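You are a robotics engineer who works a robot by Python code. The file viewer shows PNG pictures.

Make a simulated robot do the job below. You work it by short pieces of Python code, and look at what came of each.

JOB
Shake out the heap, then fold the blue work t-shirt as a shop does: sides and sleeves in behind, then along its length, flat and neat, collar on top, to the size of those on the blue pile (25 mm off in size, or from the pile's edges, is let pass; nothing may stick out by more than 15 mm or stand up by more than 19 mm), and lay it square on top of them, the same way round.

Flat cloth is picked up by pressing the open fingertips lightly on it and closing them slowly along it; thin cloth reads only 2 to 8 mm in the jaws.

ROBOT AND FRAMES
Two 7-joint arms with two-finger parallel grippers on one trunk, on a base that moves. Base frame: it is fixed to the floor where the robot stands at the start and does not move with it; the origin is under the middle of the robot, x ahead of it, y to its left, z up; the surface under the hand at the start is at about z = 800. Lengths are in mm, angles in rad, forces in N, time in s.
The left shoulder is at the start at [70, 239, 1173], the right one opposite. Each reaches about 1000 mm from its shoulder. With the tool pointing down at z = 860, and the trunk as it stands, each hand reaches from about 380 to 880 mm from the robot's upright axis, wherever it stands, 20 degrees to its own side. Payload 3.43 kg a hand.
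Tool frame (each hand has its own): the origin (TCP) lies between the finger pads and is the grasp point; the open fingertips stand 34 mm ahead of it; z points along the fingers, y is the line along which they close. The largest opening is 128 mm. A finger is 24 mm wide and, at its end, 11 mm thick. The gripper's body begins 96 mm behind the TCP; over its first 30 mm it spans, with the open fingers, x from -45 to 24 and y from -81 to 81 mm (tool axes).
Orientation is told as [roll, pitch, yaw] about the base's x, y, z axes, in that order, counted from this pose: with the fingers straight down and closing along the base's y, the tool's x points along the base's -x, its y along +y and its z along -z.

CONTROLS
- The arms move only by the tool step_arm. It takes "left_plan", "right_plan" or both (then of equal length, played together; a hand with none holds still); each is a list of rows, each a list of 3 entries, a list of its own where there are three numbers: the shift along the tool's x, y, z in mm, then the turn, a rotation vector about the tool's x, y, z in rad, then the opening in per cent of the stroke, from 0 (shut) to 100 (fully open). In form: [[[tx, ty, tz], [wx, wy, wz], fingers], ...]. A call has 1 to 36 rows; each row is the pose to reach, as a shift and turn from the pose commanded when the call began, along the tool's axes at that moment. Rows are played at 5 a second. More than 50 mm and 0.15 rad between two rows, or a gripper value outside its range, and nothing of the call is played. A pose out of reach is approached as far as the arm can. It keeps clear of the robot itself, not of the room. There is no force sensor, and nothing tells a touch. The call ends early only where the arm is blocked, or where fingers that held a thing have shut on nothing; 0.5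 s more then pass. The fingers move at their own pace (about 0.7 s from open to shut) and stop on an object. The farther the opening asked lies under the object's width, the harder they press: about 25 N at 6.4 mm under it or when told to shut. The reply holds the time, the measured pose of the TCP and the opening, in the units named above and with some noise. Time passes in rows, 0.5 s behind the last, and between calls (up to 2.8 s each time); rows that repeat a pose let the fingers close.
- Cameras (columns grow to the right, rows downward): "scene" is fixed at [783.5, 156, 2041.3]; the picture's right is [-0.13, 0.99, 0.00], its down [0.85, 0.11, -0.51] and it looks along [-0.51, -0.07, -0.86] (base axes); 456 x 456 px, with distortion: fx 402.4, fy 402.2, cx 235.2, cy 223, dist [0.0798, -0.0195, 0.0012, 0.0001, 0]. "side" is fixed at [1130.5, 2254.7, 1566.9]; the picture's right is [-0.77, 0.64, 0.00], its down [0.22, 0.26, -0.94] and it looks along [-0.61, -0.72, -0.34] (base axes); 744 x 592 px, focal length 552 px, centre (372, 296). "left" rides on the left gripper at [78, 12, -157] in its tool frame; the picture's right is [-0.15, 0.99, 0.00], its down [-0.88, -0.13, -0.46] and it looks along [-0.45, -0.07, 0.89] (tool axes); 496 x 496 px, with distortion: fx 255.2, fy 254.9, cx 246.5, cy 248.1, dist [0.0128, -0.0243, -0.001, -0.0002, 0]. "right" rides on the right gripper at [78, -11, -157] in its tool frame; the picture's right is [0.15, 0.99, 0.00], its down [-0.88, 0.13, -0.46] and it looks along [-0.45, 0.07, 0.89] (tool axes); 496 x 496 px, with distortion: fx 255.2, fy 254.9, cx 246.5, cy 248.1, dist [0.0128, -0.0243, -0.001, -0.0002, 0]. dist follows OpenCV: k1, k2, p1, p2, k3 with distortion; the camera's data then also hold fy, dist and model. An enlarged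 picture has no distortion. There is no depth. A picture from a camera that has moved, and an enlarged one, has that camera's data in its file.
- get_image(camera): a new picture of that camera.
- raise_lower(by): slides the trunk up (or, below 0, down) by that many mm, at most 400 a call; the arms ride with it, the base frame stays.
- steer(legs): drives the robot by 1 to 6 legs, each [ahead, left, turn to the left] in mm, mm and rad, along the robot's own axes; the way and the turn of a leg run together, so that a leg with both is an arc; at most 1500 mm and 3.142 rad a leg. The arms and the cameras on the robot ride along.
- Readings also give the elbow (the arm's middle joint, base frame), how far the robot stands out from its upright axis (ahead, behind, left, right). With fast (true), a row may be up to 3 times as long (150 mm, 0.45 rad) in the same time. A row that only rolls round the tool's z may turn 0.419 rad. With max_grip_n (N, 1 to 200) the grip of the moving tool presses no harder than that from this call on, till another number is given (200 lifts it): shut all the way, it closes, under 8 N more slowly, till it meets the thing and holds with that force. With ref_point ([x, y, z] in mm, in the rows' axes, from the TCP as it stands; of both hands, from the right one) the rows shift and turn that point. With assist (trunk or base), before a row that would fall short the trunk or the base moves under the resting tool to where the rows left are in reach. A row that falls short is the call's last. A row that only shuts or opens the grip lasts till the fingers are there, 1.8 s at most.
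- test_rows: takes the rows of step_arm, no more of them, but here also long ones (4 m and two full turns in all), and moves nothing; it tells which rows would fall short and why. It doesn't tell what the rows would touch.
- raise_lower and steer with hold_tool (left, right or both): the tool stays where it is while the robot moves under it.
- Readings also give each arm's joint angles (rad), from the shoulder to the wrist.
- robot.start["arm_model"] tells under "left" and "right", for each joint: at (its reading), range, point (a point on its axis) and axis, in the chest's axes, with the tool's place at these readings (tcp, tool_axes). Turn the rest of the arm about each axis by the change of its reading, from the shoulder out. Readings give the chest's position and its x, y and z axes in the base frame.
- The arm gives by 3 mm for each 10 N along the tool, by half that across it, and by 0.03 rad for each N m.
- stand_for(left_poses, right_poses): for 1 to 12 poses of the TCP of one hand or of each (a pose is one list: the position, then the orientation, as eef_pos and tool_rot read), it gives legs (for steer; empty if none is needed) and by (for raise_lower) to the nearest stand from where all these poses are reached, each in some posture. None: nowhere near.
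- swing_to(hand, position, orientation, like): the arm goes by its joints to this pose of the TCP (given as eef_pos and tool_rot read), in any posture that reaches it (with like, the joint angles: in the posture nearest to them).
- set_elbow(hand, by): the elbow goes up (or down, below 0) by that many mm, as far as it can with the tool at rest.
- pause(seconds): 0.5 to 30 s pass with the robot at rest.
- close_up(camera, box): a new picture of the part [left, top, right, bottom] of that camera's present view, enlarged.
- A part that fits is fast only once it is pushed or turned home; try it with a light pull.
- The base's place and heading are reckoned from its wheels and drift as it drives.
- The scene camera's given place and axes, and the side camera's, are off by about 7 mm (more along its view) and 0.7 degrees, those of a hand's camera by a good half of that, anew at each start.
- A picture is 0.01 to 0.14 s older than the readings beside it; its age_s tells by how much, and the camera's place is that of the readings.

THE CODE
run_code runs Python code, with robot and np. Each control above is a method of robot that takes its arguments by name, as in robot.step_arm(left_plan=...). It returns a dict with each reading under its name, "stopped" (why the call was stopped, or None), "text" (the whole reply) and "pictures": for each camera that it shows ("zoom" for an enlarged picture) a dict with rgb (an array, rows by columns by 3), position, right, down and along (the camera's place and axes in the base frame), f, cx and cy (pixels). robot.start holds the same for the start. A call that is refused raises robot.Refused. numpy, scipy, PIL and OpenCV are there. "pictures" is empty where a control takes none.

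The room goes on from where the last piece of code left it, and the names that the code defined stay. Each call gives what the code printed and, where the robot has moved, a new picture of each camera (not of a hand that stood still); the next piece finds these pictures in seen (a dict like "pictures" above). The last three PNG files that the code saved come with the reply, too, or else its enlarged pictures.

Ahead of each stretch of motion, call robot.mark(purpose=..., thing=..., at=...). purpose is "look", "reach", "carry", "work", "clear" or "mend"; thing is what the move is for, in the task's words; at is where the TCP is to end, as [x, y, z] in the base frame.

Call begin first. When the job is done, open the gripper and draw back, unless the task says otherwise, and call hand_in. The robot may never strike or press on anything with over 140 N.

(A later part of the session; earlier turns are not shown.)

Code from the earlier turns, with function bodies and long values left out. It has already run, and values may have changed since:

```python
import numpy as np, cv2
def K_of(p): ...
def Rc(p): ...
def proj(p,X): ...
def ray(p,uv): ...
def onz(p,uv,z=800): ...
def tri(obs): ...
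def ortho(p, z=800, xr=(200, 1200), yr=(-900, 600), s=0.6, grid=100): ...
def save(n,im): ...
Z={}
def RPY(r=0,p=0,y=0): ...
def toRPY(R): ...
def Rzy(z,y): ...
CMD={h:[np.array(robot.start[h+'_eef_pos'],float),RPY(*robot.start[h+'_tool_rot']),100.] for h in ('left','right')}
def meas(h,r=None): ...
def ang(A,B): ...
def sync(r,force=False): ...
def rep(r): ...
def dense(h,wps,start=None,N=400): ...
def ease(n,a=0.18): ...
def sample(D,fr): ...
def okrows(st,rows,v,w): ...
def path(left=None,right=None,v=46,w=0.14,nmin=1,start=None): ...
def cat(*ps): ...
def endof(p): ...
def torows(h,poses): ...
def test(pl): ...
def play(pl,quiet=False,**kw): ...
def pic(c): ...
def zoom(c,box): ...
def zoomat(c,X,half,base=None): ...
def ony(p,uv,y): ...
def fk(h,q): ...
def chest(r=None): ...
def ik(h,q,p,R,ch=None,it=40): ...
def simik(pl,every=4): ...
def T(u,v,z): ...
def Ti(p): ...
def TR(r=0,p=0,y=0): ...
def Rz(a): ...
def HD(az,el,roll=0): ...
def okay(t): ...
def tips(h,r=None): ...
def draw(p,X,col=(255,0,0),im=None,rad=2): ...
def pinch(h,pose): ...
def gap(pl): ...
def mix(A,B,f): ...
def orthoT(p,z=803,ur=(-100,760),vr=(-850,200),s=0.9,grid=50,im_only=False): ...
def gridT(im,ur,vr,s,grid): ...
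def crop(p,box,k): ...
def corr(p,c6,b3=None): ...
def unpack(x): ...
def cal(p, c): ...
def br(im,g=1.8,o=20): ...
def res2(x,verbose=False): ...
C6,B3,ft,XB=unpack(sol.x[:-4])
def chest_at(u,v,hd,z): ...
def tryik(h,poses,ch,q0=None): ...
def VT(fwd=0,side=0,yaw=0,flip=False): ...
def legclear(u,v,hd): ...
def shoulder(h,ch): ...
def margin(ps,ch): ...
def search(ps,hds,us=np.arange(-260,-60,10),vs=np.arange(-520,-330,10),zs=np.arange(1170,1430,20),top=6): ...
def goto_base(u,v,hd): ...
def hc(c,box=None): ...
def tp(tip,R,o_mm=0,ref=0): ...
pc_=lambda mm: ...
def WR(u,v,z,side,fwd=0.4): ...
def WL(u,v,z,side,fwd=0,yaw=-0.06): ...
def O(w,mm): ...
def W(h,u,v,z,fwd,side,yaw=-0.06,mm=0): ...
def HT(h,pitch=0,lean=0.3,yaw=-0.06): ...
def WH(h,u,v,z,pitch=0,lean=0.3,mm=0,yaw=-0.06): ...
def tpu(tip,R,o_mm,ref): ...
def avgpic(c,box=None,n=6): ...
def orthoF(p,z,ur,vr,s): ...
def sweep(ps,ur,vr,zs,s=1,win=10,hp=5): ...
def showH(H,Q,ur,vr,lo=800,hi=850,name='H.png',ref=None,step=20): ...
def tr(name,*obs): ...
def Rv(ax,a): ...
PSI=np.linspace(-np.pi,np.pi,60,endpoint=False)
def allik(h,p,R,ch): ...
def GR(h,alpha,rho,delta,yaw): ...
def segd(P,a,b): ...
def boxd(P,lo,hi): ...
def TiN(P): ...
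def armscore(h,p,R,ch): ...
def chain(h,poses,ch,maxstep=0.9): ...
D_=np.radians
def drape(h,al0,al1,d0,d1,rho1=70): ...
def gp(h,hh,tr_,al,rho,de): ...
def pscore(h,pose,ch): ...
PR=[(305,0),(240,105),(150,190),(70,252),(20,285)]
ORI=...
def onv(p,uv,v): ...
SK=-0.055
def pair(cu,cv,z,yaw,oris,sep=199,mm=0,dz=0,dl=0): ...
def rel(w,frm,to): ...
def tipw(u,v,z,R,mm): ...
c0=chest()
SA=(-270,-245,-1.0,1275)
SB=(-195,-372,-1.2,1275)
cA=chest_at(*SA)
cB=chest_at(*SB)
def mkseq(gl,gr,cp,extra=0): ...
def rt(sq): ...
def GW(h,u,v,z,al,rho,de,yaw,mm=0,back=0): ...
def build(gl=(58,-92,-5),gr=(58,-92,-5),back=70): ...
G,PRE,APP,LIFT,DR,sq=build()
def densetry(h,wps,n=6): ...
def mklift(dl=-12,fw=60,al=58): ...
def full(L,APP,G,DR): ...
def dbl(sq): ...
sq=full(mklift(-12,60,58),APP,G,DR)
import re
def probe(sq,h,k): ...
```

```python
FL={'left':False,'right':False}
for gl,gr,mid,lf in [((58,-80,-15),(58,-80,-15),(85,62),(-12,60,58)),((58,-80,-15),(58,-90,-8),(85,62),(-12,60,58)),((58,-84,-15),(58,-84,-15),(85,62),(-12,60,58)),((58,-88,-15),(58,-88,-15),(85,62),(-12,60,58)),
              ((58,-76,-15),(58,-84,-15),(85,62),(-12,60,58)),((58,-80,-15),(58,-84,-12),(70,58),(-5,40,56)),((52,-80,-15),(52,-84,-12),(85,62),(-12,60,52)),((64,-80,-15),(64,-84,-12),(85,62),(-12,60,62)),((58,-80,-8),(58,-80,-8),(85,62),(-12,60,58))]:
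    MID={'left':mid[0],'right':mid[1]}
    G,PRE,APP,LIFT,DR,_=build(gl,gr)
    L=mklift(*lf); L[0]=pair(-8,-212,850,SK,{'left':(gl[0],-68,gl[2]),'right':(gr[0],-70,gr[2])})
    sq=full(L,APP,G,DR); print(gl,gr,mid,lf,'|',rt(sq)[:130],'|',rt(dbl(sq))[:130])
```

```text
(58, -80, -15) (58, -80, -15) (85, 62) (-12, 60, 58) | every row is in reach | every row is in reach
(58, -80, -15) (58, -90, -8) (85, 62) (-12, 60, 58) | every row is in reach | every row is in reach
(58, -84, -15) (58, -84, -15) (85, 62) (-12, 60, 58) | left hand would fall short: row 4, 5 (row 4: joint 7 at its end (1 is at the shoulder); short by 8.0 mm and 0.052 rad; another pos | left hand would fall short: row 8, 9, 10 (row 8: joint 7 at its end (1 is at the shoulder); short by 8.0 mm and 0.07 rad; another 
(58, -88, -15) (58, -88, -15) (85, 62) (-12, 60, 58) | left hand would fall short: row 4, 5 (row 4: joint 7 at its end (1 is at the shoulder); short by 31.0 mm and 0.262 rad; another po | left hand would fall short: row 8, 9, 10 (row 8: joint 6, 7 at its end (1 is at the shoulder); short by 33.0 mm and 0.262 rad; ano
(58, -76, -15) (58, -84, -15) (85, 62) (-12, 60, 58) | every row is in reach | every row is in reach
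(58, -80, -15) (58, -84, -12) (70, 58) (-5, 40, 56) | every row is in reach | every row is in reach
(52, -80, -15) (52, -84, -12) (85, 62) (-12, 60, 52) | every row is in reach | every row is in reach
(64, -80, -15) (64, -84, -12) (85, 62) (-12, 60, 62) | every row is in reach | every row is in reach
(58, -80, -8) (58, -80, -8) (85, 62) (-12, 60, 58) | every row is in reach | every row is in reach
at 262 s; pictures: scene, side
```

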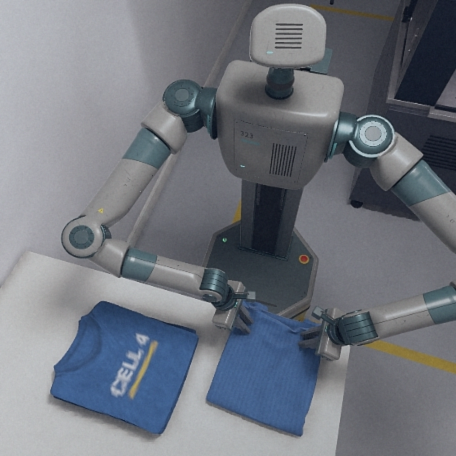

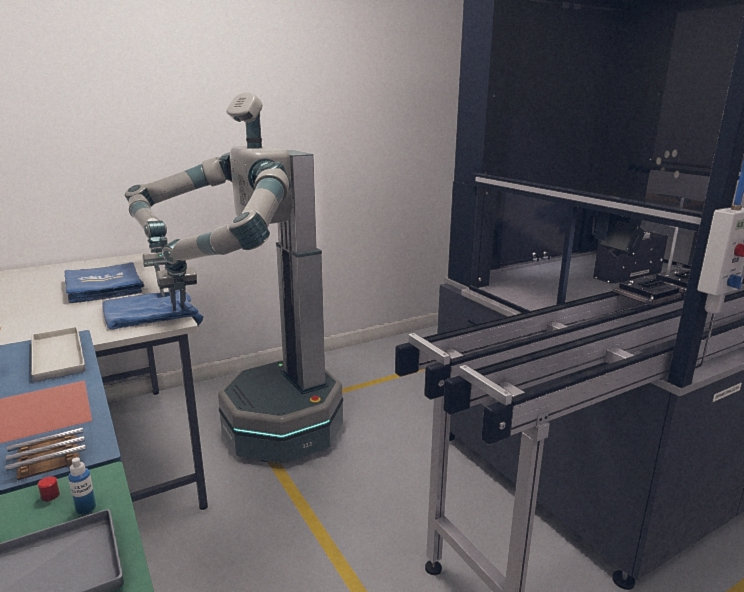

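```python
gl=(58,-77,-8); gr=(58,-85,-8); MID={'left':80,'right':60}
def fpts(w):
    p,R,o=w; o=o*1.28/2
    return TiN(np.array([p+R@np.array([sx*12,sy*(o+t),zz]) for sy in (-1,1) for t in (0,11) for sx in (-1,1) for zz in (34,0,-40)]))
def bpts(w):
    p,R,o=w
    return TiN(np.array([p+R@np.array([x,y,zz]) for x in (-45,24) for y in (-81,81) for zz in (-96,-140)]+[p+R@np.array([100,y,-157]) for y in (-30,30)]))
G={'left':GW('left',-14.5,-113,799,*gl,SK,84),'right':GW('right',-15.5,-312,801,*gr,SK,84)}
PRE={h:(G[h][0]-68*G[h][1][:,2],G[h][1],G[h][2]) for h in G}
APP={}
for h,sg,v0 in (('left',1,-140),('right',-1,-305)):
    Ra,Rb=CMD[h][1],G[h][1]; tp_=Ti(PRE[h][0]+34*Rb[:,2]); Rm=GW(h,0,0,0,MID[h],-84,-28,SK)[1]
    APP[h]=[tipw(30 if h=='left' else 36,v0+sg*6,858,Ra,20),tipw(0,v0+sg*48,892,mix(Ra,Rm,0.45),40),tipw(tp_[0]+6,tp_[1]+sg*8,tp_[2]+48,Rm,72),PRE[h]]
L=mklift(-12,60,58); L[0]=pair(-8,-212,850,SK,{'left':(58,-66,-10),'right':(58,-70,-8)})
DR=[pair(231,-446-tr_,858+hh,-np.pi/2,{h:ORI[h][k] for h in CMD}) for k,(hh,tr_) in enumerate(PR)]
sq=full(L,APP,G,DR); print(rt(sq),rt(dbl(sq)))
pl=path(left=APP['left'],right=APP['right'],v=40,w=0.13)
for h in pl:
    cl=[]
    for w in pl[h]:
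        P=np.vstack([fpts(w),bpts(w)]); cl.append((round(boxd(P,[-50,-348,780],[280,-70,832]).min()),round(boxd(P,[0,-1095,770],[708,0,802]).min()),round(boxd(P,[90,-800,800],[370,-440,860]).min())))
    print(h,cl)
t=test(pl)
rest={h:[G[h]]+sq[h][5:] for h in CMD}
print(rt({h:pl[h][:: 1][-25:]+rest[h] for h in CMD}) if len(pl['left'])<=25 else 'long')
```

```text
every row is in reach every row is in reach
left [(2, 32, 293), (23, 53, 297), (30, 60, 303), (36, 66, 310), (39, 70, 318), (41, 72, 327), (40, 72, 336), (38, 71, 344), (37, 67, 354), (37, 62, 364), (36, 55, 375), (38, 49, 384), (39, 42, 390), (40, 36, 392), (36, 35, 394), (32, 36, 396), (27, 39, 396), (24, 42, 396), (22, 43, 395)]
right [(0, 30, 87), (22, 52, 106), (29, 59, 110), (35, 65, 110), (39, 69, 109), (42, 71, 109), (45, 72, 111), (47, 73, 114), (44, 71, 117), (41, 68, 121), (38, 65, 126), (38, 61, 131), (37, 57, 136), (38, 52, 138), (40, 47, 138), (36, 46, 142), (31, 47, 146), (27, 48, 148), (25, 48, 148)]
n 19 every row is in reach
every row is in reach
at 262 s; pictures: scene, side
```

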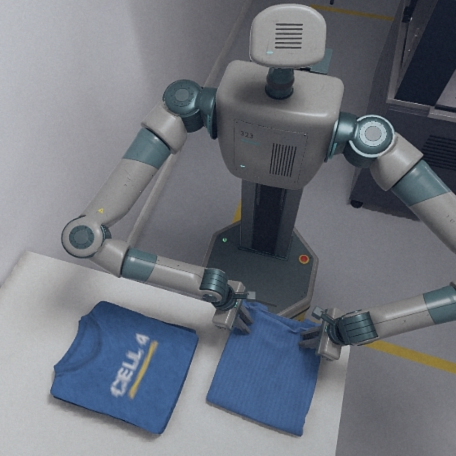

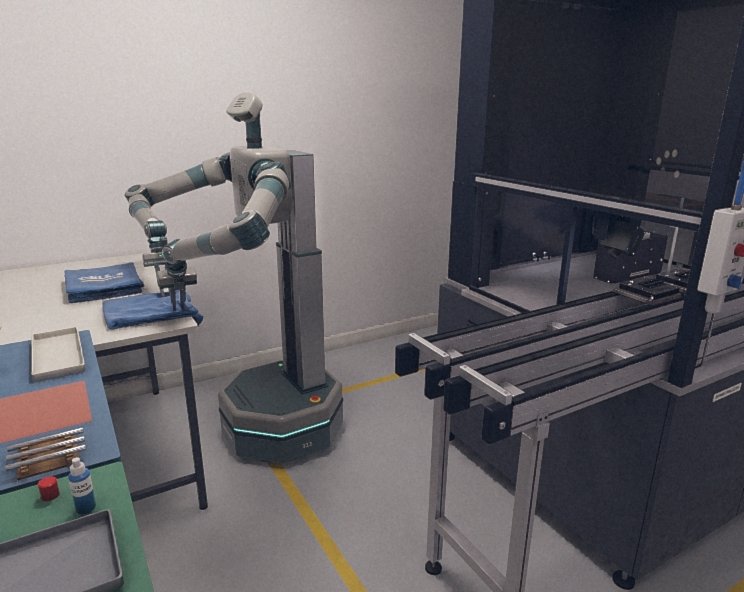

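```python
robot.mark(purpose='reach',thing='blue work t-shirt: the two shoulder corners',at=G['left'][0].tolist())
r=play(pl)
c=corr(zoom('side',[100,265,230,370]),C6['side']); save('a_side.png',br(c['rgb'],1.5))
a=hc('left',[120,60,400,340]); b=hc('right',[100,60,380,340])
save('a_hands.png',np.hstack([cv2.resize(br(a['rgb'],1.5),(760,760),interpolation=cv2.INTER_CUBIC),cv2.resize(br(b['rgb'],1.7),(760,760),interpolation=cv2.INTER_CUBIC)]))
```

```text
t 270.3 stopped None
  left [366.4 440.5 822.6] [-1.33, 0.12, 0.34] open 84.3 q [-0.4, 0.48, 0.36, 1.79, -1.24, 1.31, -3.0] elb [-38.0, 624.0, 918.0]
  right [292.7  78.7 817.2] [1.4, 0.0, -0.77] open 82.5 q [-0.19, 0.68, -0.82, 2.09, -2.66, 0.04, -1.75] elb [-109.0, -316.0, 930.0]
at 270 s; pictures: scene, right, left, side, a_side.png, a_hands.png
```

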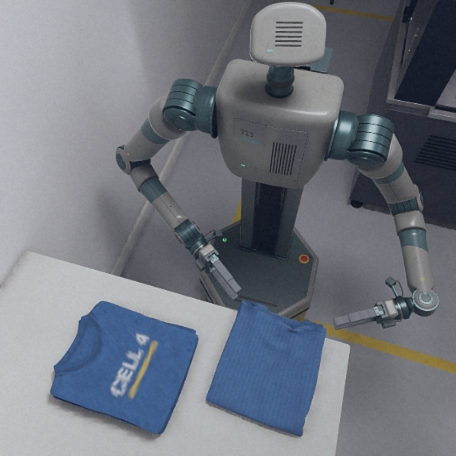

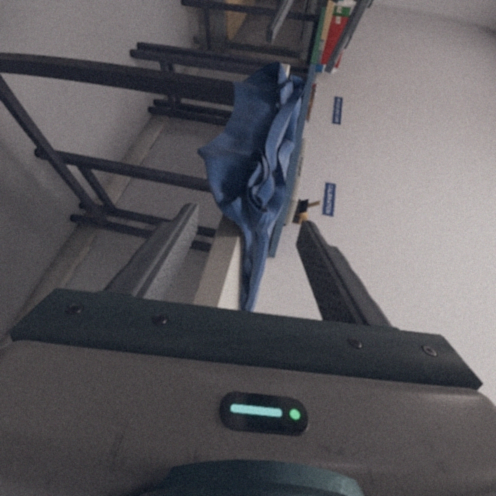

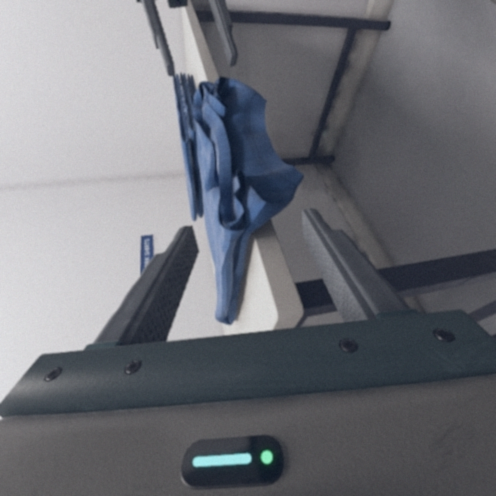

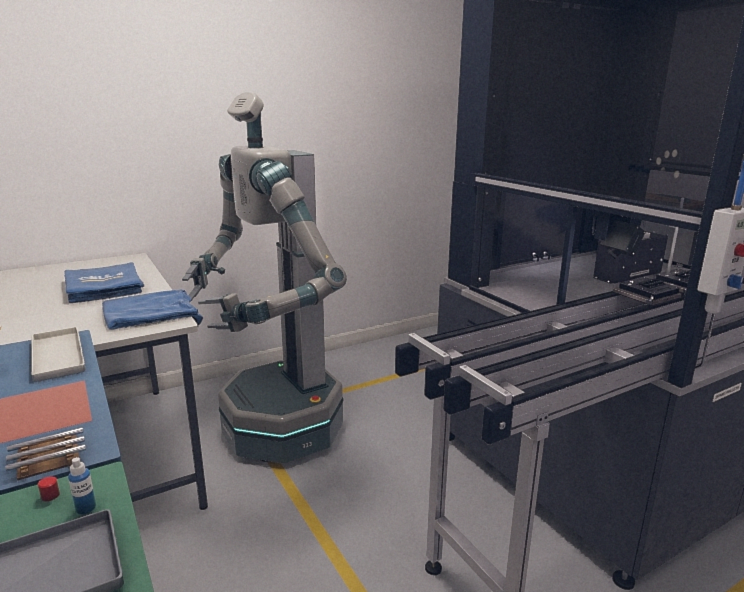

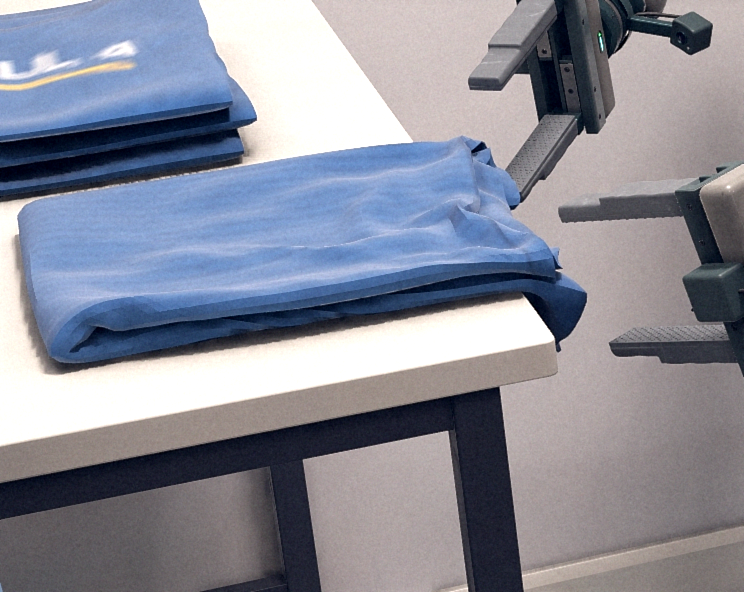

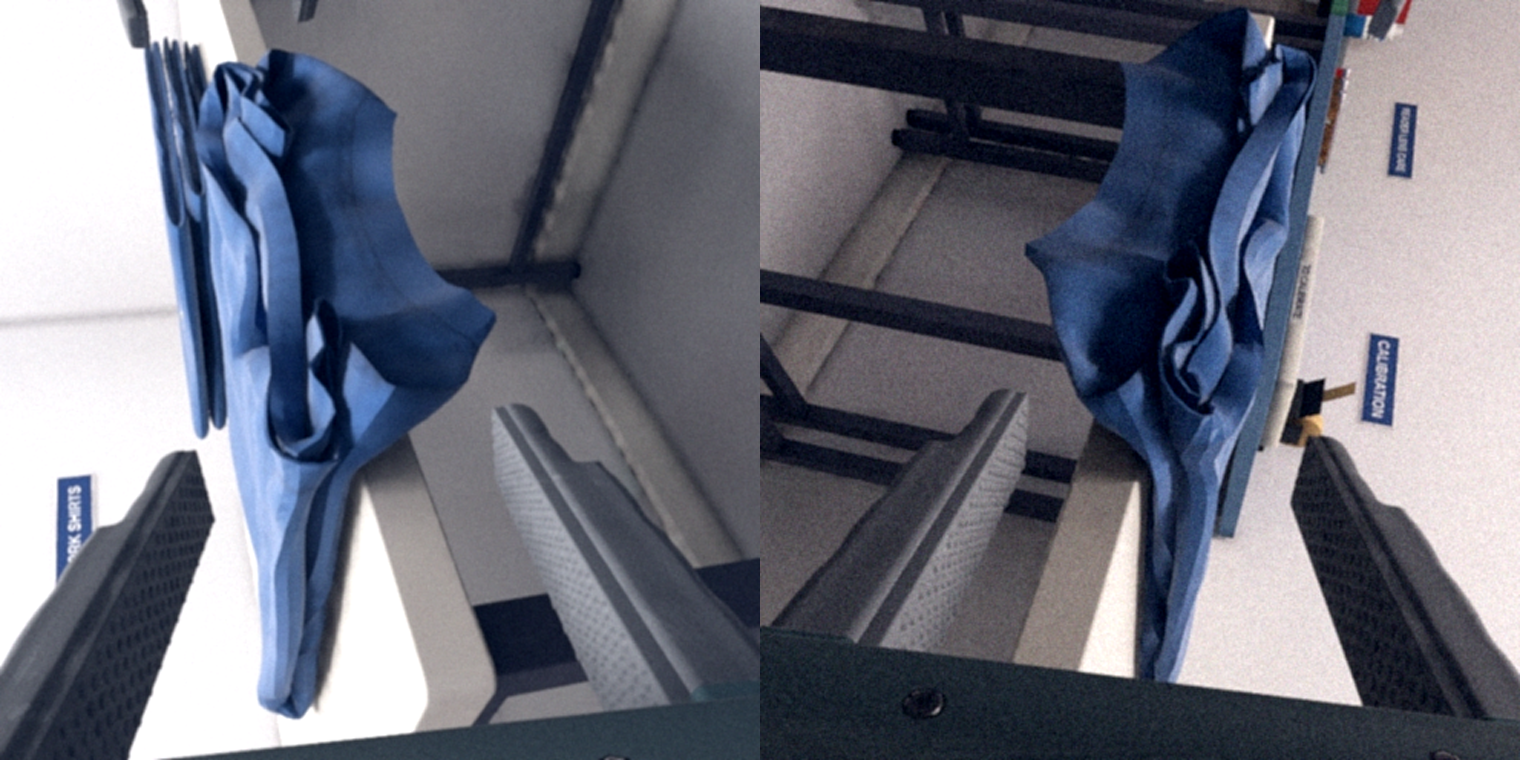

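```python
sa=a['rgb'].shape[0]/760
def t2(n,l,r_): tr(n,(a,np.array(l)*sa),(b,np.array([r_[0]-760,r_[1]])*sa))
t2('neckL',(495,317),(1120,63)); t2('neckR',(396,115),(1025,247)); t2('shL',(400,385),(1248,8)); t2('shR',(271,49),(1142,372)); t2('hemL',(325,460),(1280,45)); t2('hemR',(232,62),(1213,412)); t2('seamR',(350,62),(1085,405)); t2('seamL',(466,385),(1175,35))
def ov(p,lines,size=760,g=1.5):
    im=cv2.resize(br(p['rgb'],g),(size,int(size*p['rgb'].shape[0]/p['rgb'].shape[1])),interpolation=cv2.INTER_CUBIC); k=size/p['rgb'].shape[1]
    for P,col in lines:
        uv=(proj(p,np.array(P))+0.5)*k-0.5; cv2.polylines(im,[np.clip(uv,-3000,3000).round().astype(np.int32)],False,col,1,cv2.LINE_AA)
    return im
def fing(w):
    p,R,o=w; o=o*1.28/2
    return [([p+R@np.array([x,sy*o,zz]) for x,zz in ((-12,-20),(-12,34),(12,34),(12,-20))],(255,255,0)) for sy in (-1,1)]
edge=[([T(0,v,801.5) for v in np.linspace(0,-520,30)],(255,0,0)),([T(0,v,776) for v in np.linspace(0,-520,30)],(255,0,0)),([T(u,0,801.5) for u in np.linspace(0,300,10)],(255,0,0))]
save('a_hands.png',np.hstack([ov(a,edge+fing(G['left'])),ov(b,edge+fing(G['right']),g=1.7)]))
save('a_side.png',ov(c,edge+fing(G['left']),1100))
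d=corr(zoom('scene',[190,270,360,440]),C6['scene']); save('o.png',gridT(np.ascontiguousarray(orthoF(d,801.5,(-110,330),(-470,20),2).astype(np.uint8)),(-110,330),(-470,20),2,50))
```

```text
neckL [ -33. -131.  735.] [[1.1, -0.5], [0.7, 0.6]]
neckR [ -42. -280.  736.] [[0.5, -0.3], [0.5, 0.4]]
shL [-45. -87. 790.] [[-0.7, 0.2], [-0.4, -0.3]]
shR [ -51. -335.  793.] [[-3.2, 0.8], [-4.8, -2.1]]
hemL [-25. -76. 813.] [[6.4, -1.4], [3.8, 1.5]]
hemR [ -44. -339.  816.] [[-6.6, 0.6], [-9.9, -3.3]]
seamR [ -39. -339.  762.] [[-18.2, 6.4], [-26.6, -14.7]]
seamL [-32. -98. 757.] [[3.8, -1.5], [2.2, 1.8]]
at 270 s; pictures: a_hands.png, a_side.png, o.png
```

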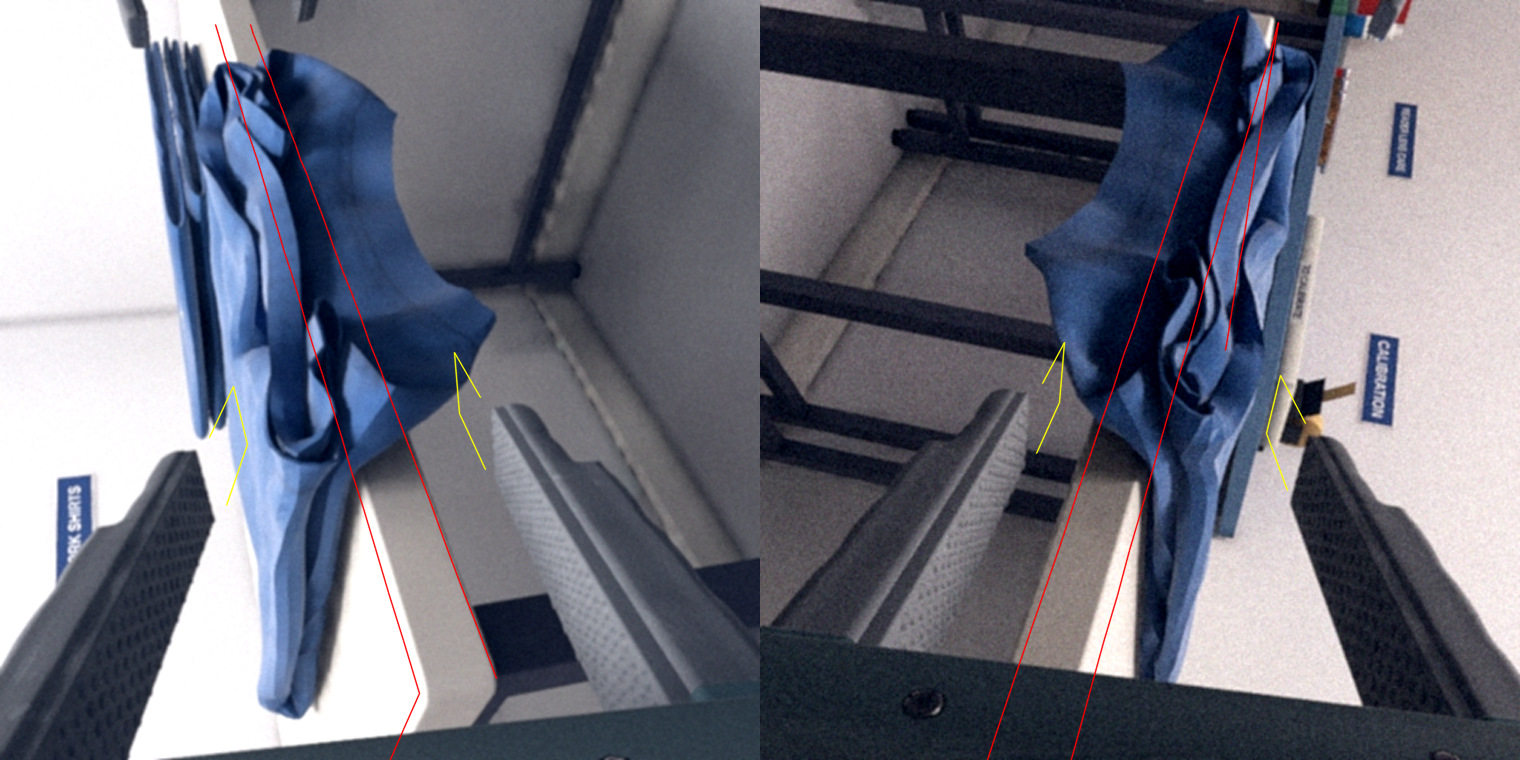

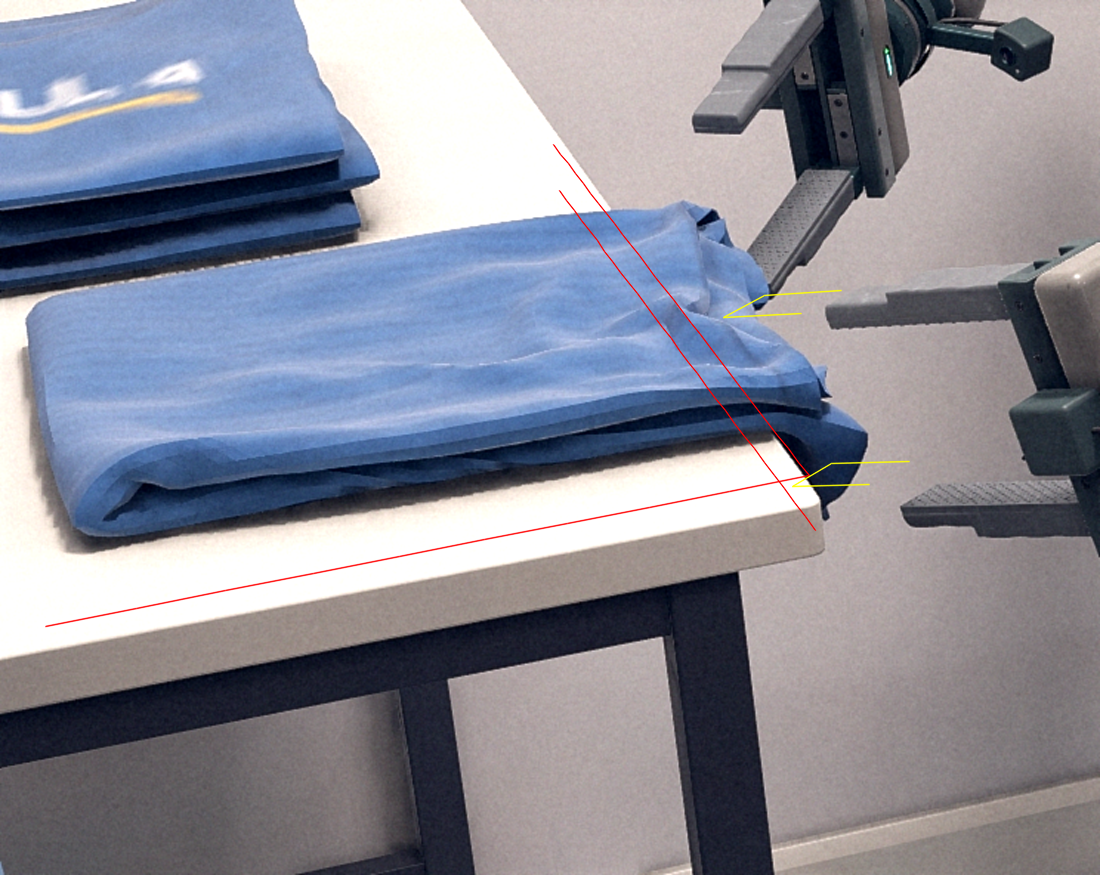

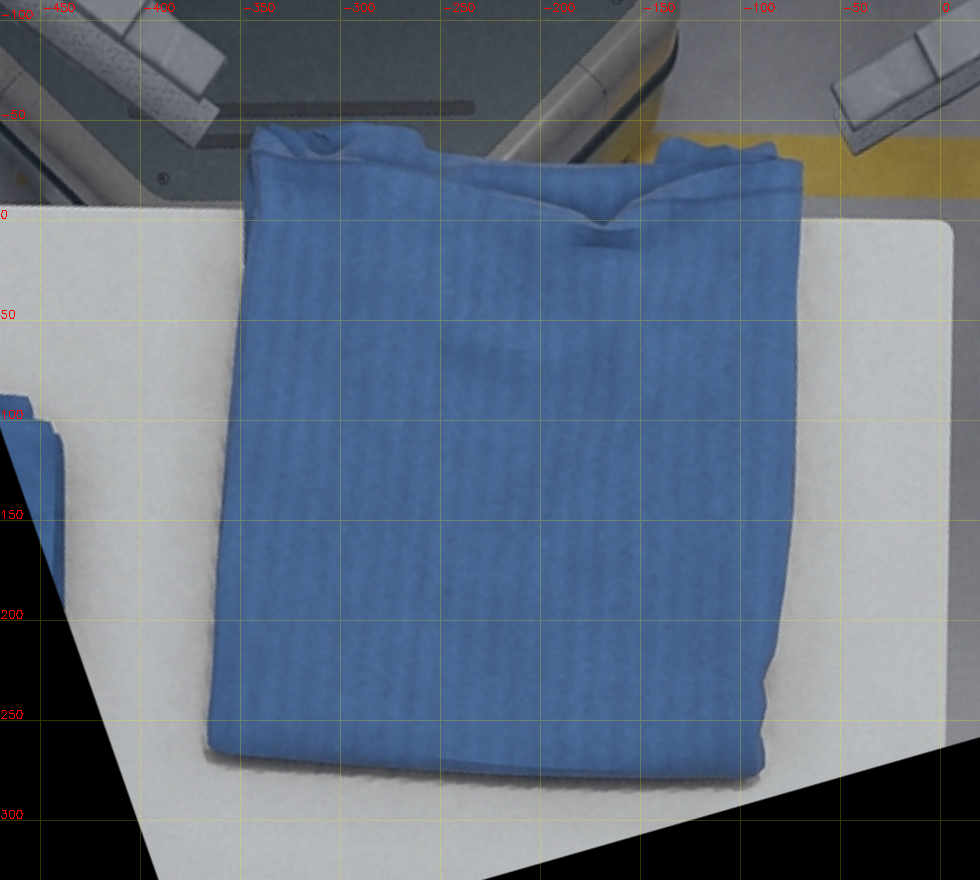

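```python
def poly(P,n=60):
    P=np.array(P,float); s=np.r_[0,np.cumsum(np.linalg.norm(np.diff(P,axis=0),axis=1))]; q=np.linspace(0,s[-1],n); return np.c_[np.interp(q,s,P[:,0]),np.interp(q,s,P[:,1])]
def curve3(p1,c1_,p2,c2_,n=7):
    A_=poly(c1_,n); B_=poly(c2_,150); r1=ray(p1,A_); r2=ray(p2,B_); d=p2['position']-p1['position']; out=[]
    for x in r1:
        x=x/np.linalg.norm(x); nn=np.cross(x,r2); nn/=np.linalg.norm(nn,axis=1)[:,None]; j=np.abs(nn@d).argmin(); y=r2[j]/np.linalg.norm(r2[j])
        t=np.linalg.lstsq(np.c_[x,-y],d,rcond=None)[0]; out.append(np.r_[Ti(p1['position']+t[0]*x).round(),round(abs(nn[j]@d),1)])
    return np.array(out)
f_=lambda P,o=0:(np.array(P,float)-[o,0])*sa
print(curve3(a,f_([(400,385),(430,389),(455,390),(470,375),(482,345),(495,317)]),b,f_([(1248,8),(1222,12),(1190,35),(1155,55),(1120,63)],760)))
print(curve3(b,f_([(1142,372),(1118,385),(1095,392),(1075,378),(1058,335),(1043,275),(1025,247)],760),a,f_([(271,49),(310,53),(345,66),(372,88),(396,115)])))
a3=hc('left',[210,140,320,250]); b3=hc('right',[190,135,300,245]); c3=corr(zoom('side',[180,305,210,335]),C6['side'])
save('a_hands.png',np.hstack([cv2.resize(br(a3['rgb'],2.0),(760,760),interpolation=cv2.INTER_CUBIC),cv2.resize(br(b3['rgb'],2.4,10),(760,760),interpolation=cv2.INTER_CUBIC)]))
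save('a_side.png',br(c3['rgb'],2.6,5))
```

```text
[[ -45.   -87.   790.     0.1]
 [ -43.   -87.   781.     0.2]
 [ -38.   -90.   771.     0.1]
 [ -32.   -99.   759.     0.1]
 [ -31.  -111.   751.     0. ]
 [ -32.  -121.   744.     0. ]
 [ -34.  -130.   736.     0.1]]
[[ -50.  -335.   796.     5.3]
 [ -49.  -343.   787.     0.1]
 [ -48.  -342.   775.     0.2]
 [ -50.  -331.   767.     0.1]
 [ -52.  -318.   760.     0.1]
 [ -51.  -302.   751.     0.1]
 [ -43.  -280.   736.     0.8]]
at 270 s; pictures: a_hands.png, a_side.png
```

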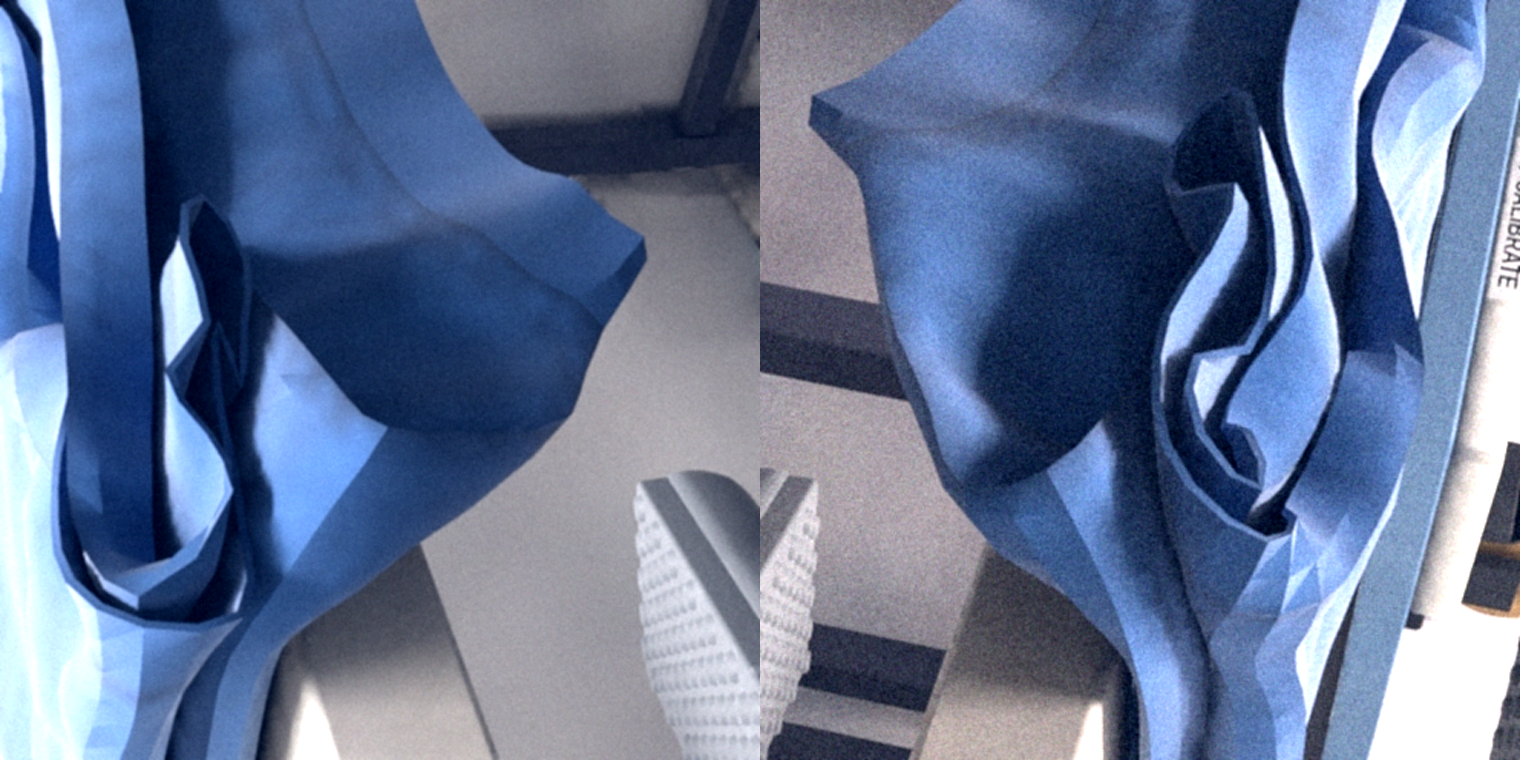

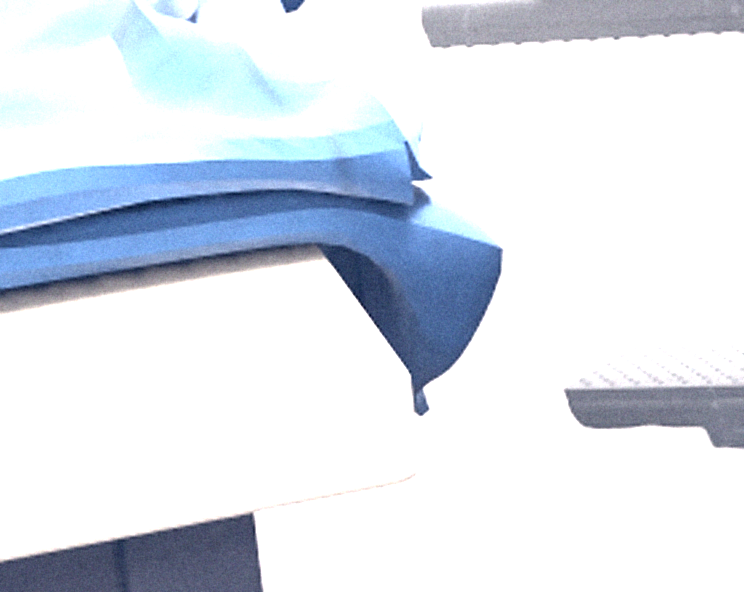

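```python
def LW(h,u,v,z,al,rho,de,yaw,mm,back=0):
    "pose by the tip of the inner face of the lower finger"
    R=GR(h,D_(al),D_(rho),D_(de),yaw); up=R[:,1]*np.sign(R[2,1])
    return (T(u,v,z)+up*mm/2-(34+back)*R[:,2],R,pc_(mm))
ENT={'left':[LW('left',-12,-116,751,68,-77,-8,SK,88,38),LW('left',-12,-116,751,70,-77,-8,SK,88)],
     'right':[LW('right',-18,-311,756,66,-85,-8,SK,88,38),LW('right',-18,-311,756,68,-85,-8,SK,88)]}
SCO={'left':[LW('left',-17.5,-116,766,70,-77,-8,SK,72),LW('left',-17,-116,788,65,-77,-6,SK,44),LW('left',-16.5,-116,801,59,-77,-4,SK,20)],
     'right':[LW('right',-21,-311,769,68,-85,-8,SK,74),LW('right',-20.5,-311,789,64,-85,-6,SK,48),LW('right',-20,-311,801,59,-85,-4,SK,22)]}
p1=path(left=ENT['left'],right=ENT['right'],v=20); p2=path(left=SCO['left'],right=SCO['right'],v=5,start=endof(p1))
for h in CMD:
    cl=[]
    for w in p1[h]+p2[h]:
        P=np.vstack([fpts(w),bpts(w)]); e=-2 if h=='left' else -5; cl.append(round(boxd(P,[e,-1095,771],[708,6,802]).min()))
    print(h,cl)
pl=cat(p1,p2); t=test(pl)
L=mklift(-12,60,58); L[0]=pair(-10,-213,850,SK,{'left':(58,-66,-8),'right':(58,-70,-6)})
sq=full(L,{'left':[],'right':[]},{h:SCO[h][-1] for h in CMD},DR); print(rt({h:ENT[h]+SCO[h][:2]+sq[h] for h in CMD}))
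```

```text
left [32, 22, 17, 17, 16, 17, 14, 12, 7, 5, 5, 5, 4, 4, 4, 4, 4, 4, 4, 4, 4, 4]
right [37, 29, 23, 17, 15, 15, 12, 7, 5, 5, 5, 5, 5, 5, 5, 5, 5, 5, 5, 5, 5, 5]
n 22 every row is in reach
every row is in reach
at 270 s; pictures: scene, side
```

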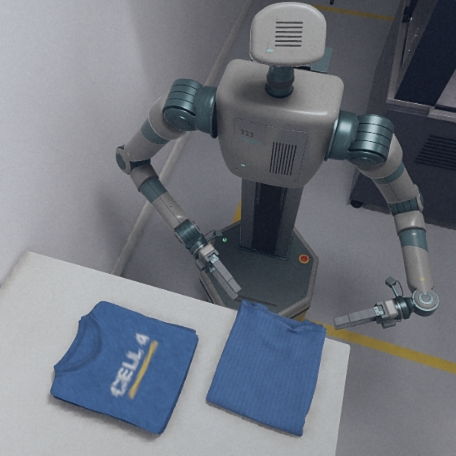

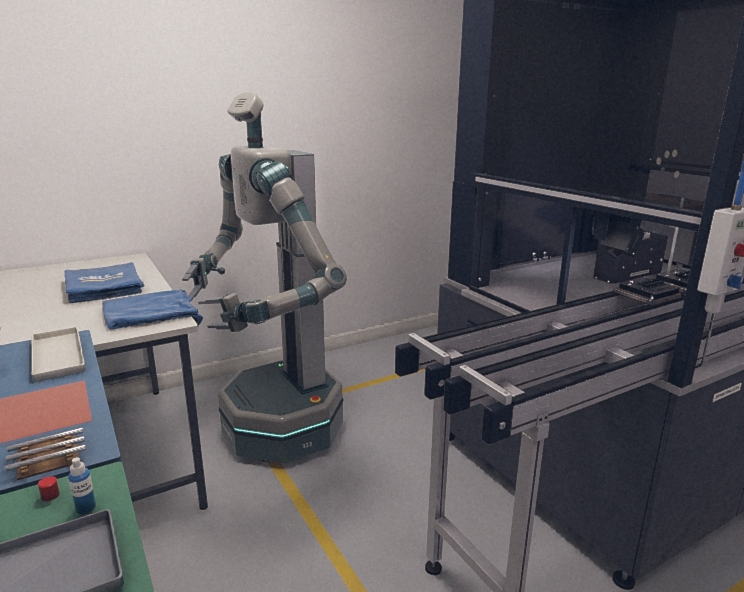

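```python
robot.mark(purpose='reach',thing='blue work t-shirt: the two shoulder corners',at=SCO['left'][-1][0].tolist())
r=play(pl)
for h in CMD: print(h,Ti(meas(h)[0]).round(1),Ti(CMD[h][0]).round(1))
c=corr(zoom('side',[150,275,230,345]),C6['side']); save('a_side.png',br(c['rgb'],1.5))
a=hc('left',[110,20,390,300]); b=hc('right',[100,20,380,300])
save('a_hands.png',np.hstack([cv2.resize(br(a['rgb'],1.5),(760,760),interpolation=cv2.INTER_CUBIC),cv2.resize(br(b['rgb'],1.7),(760,760),interpolation=cv2.INTER_CUBIC)]))
d=corr(zoom('scene',[190,270,360,440]),C6['scene']); save('o.png',orthoT(d,812,(-130,330),(-420,-10),2,50))
```

```text
t 275.6 stopped None
  left [386.6 375.  816.1] [-1.4, 0.16, 0.32] open 20.1 q [-0.32, 0.4, 0.25, 1.78, -1.29, 1.26, -2.95] elb [-18.0, 587.0, 894.0]
  right [337.  127.6 815.2] [1.46, 0.04, -0.76] open 21.7 q [-0.06, 0.56, -0.9, 1.98, -2.64, 0.02, -1.75] elb [-61.0, -278.0, 899.0]
left [-29.5 -87.  816.1] [-29.3 -86.9 816.6]
right [ -37.8 -339.2  815.2] [ -37.8 -338.4  815.5]
at 276 s; pictures: scene, right, left, side, a_side.png, a_hands.png, o.png
```

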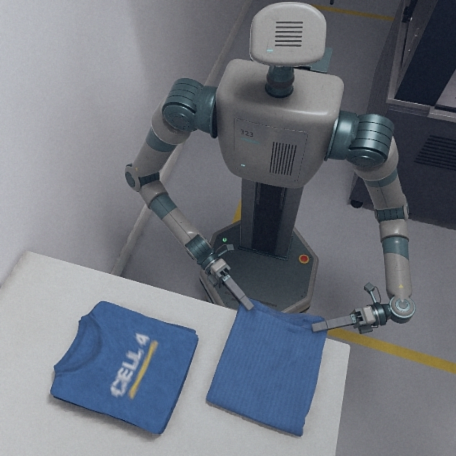

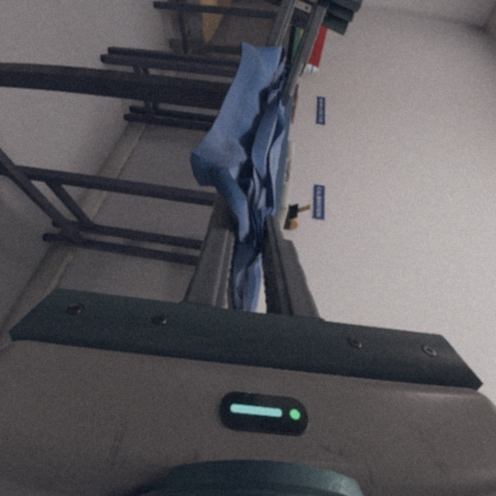

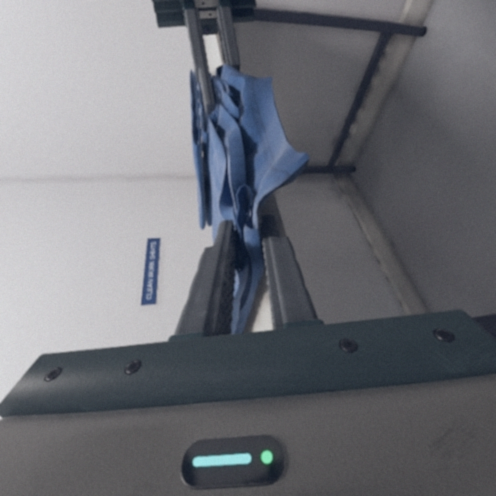

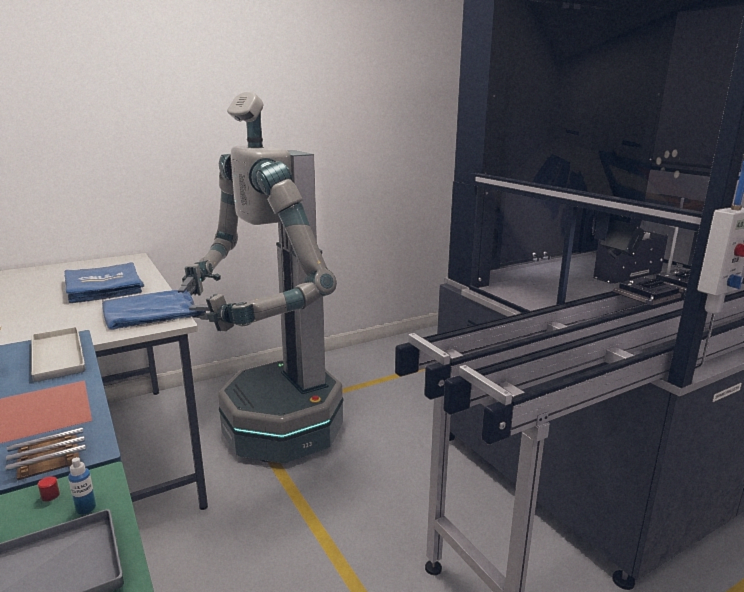

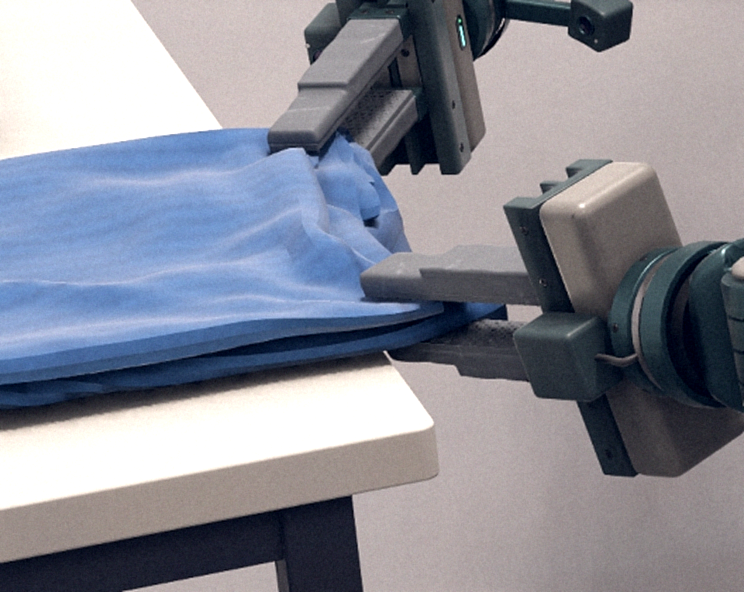

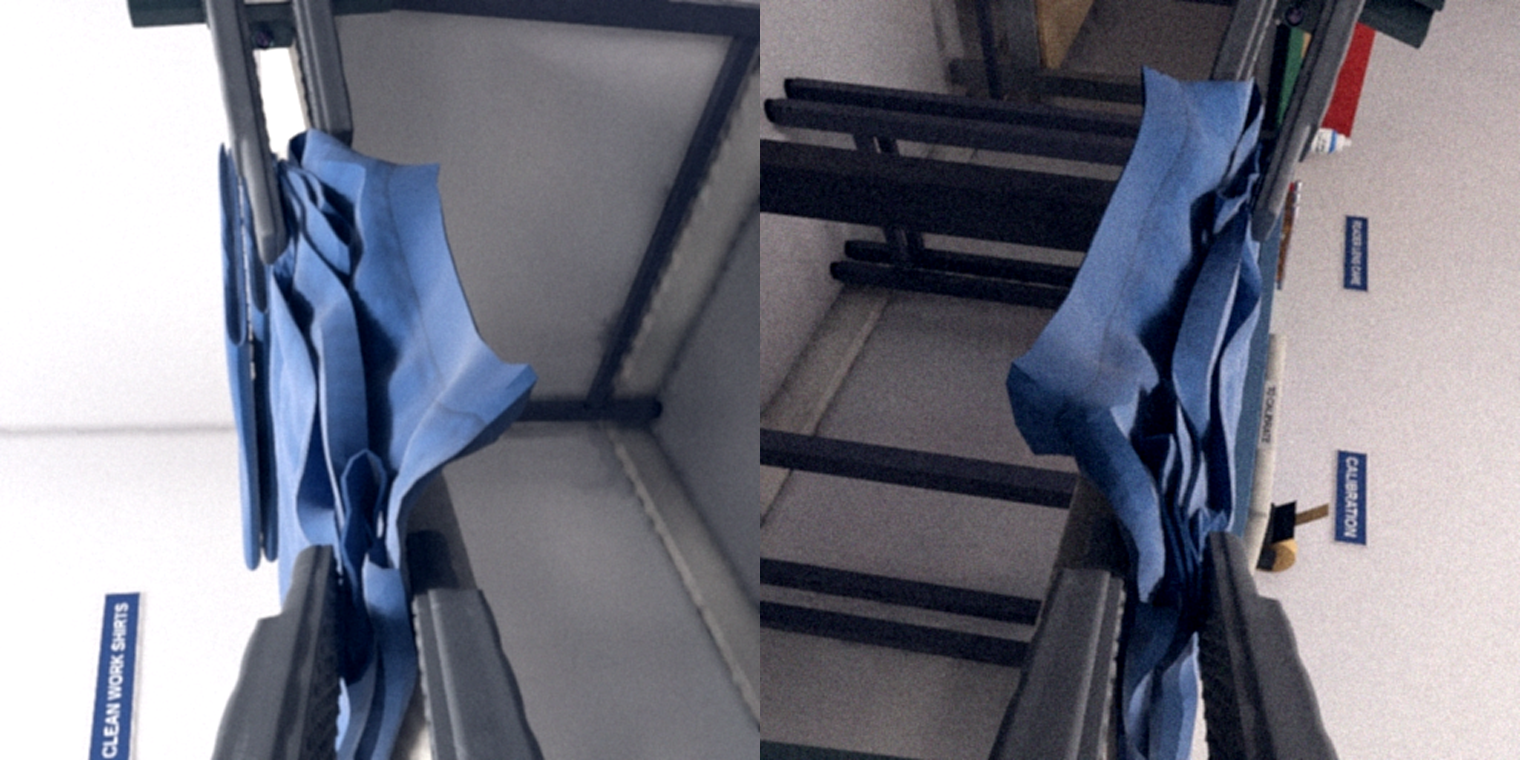

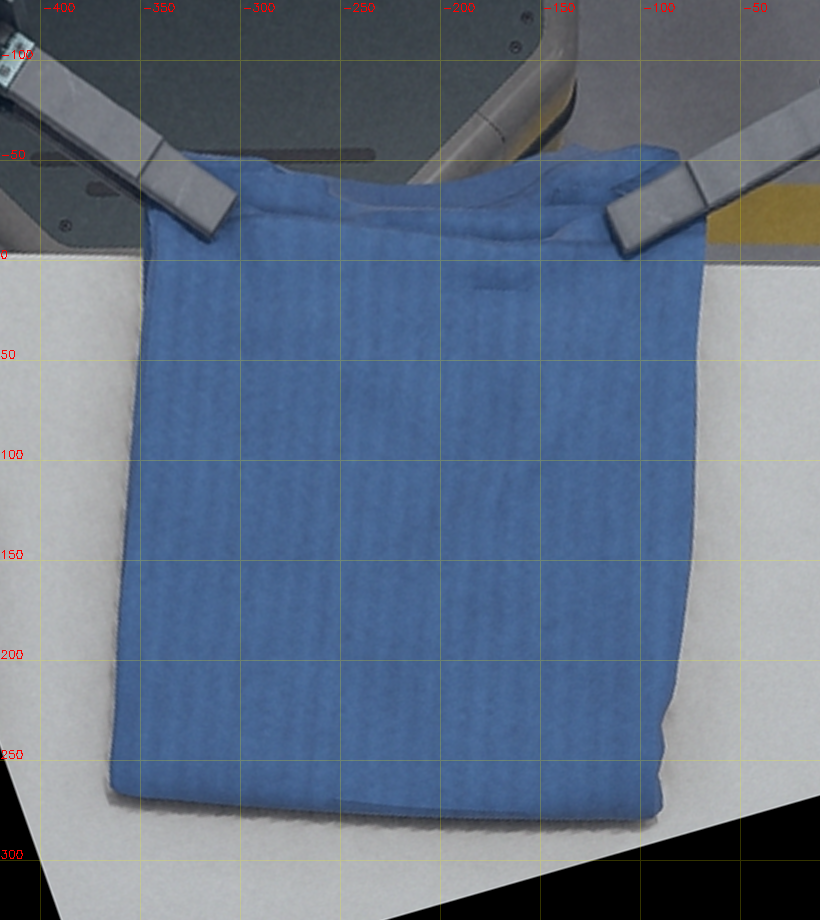

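```python
Z['pile_sc']=avgpic('scene',[40,285,210,455],4); Z['pile_sd']=avgpic('side',[50,245,165,325],4)
save('o.png',gridT(np.ascontiguousarray(br(orthoF(Z['pile_sc'],852,(40,420),(-850,-400),2.4),1.4)),(40,420),(-850,-400),2.4,50))
save('a_side.png',br(Z['pile_sd']['rgb'],1.8))
def seqs(oriL,oriR,A_=SA,B_=SB,liftL=None):
    cA=chest_at(*A_); cB=chest_at(*B_)
    DR=[pair(231,-444-tr_,858+hh,-np.pi/2,{'left':oriL[k],'right':oriR[k]},197) for k,(hh,tr_) in enumerate(PR)]
    L=[pair(-10,-213,850,SK,{'left':(59,-66,-6),'right':(59,-70,-5)},196),pair(36,-195,950,-0.1,{'left':(58,-42,-8),'right':(58,-42,-6)},197),
       pair(60,-160,1070,-0.22,{'left':(57,-12,0),'right':(57,-12,-10)},197),pair(50,-120,1185,-0.40,{'left':(oriL[0][0]+1,5,oriL[0][2]*0.6),'right':(oriR[0][0],5,oriR[0][2])},197)]
    return {h:[w[h] for w in L]+[rel(w[h],cA,c0) for w in DR[:3]]+[rel(w[h],cB,c0) for w in DR[2:]] for h in CMD}
c0=chest()
for aL,dL,aR,dR in [(55,30,55,-10),(55,40,55,-15),(50,30,52,-10),(58,25,58,0),(58,35,58,-20),(55,20,55,0)]:
    oL=[(aL,8,dL),(aL,25,dL),(aL+1,45,(dL+32)/2),(57,62,32),(59,74,28)]; oR=[(aR,8,dR),(aR,25,dR/2),(57,45,10),(58,62,20),(59,74,24)]
    sq=seqs(oL,oR); print(aL,dL,aR,dR,rt(dbl(sq)))
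```

```text
55 30 55 -10 every row is in reach
55 40 55 -15 every row is in reach
50 30 52 -10 every row is in reach
58 25 58 0 every row is in reach
58 35 58 -20 every row is in reach
55 20 55 0 every row is in reach
at 276 s; pictures: scene, side, o.png, a_side.png
```

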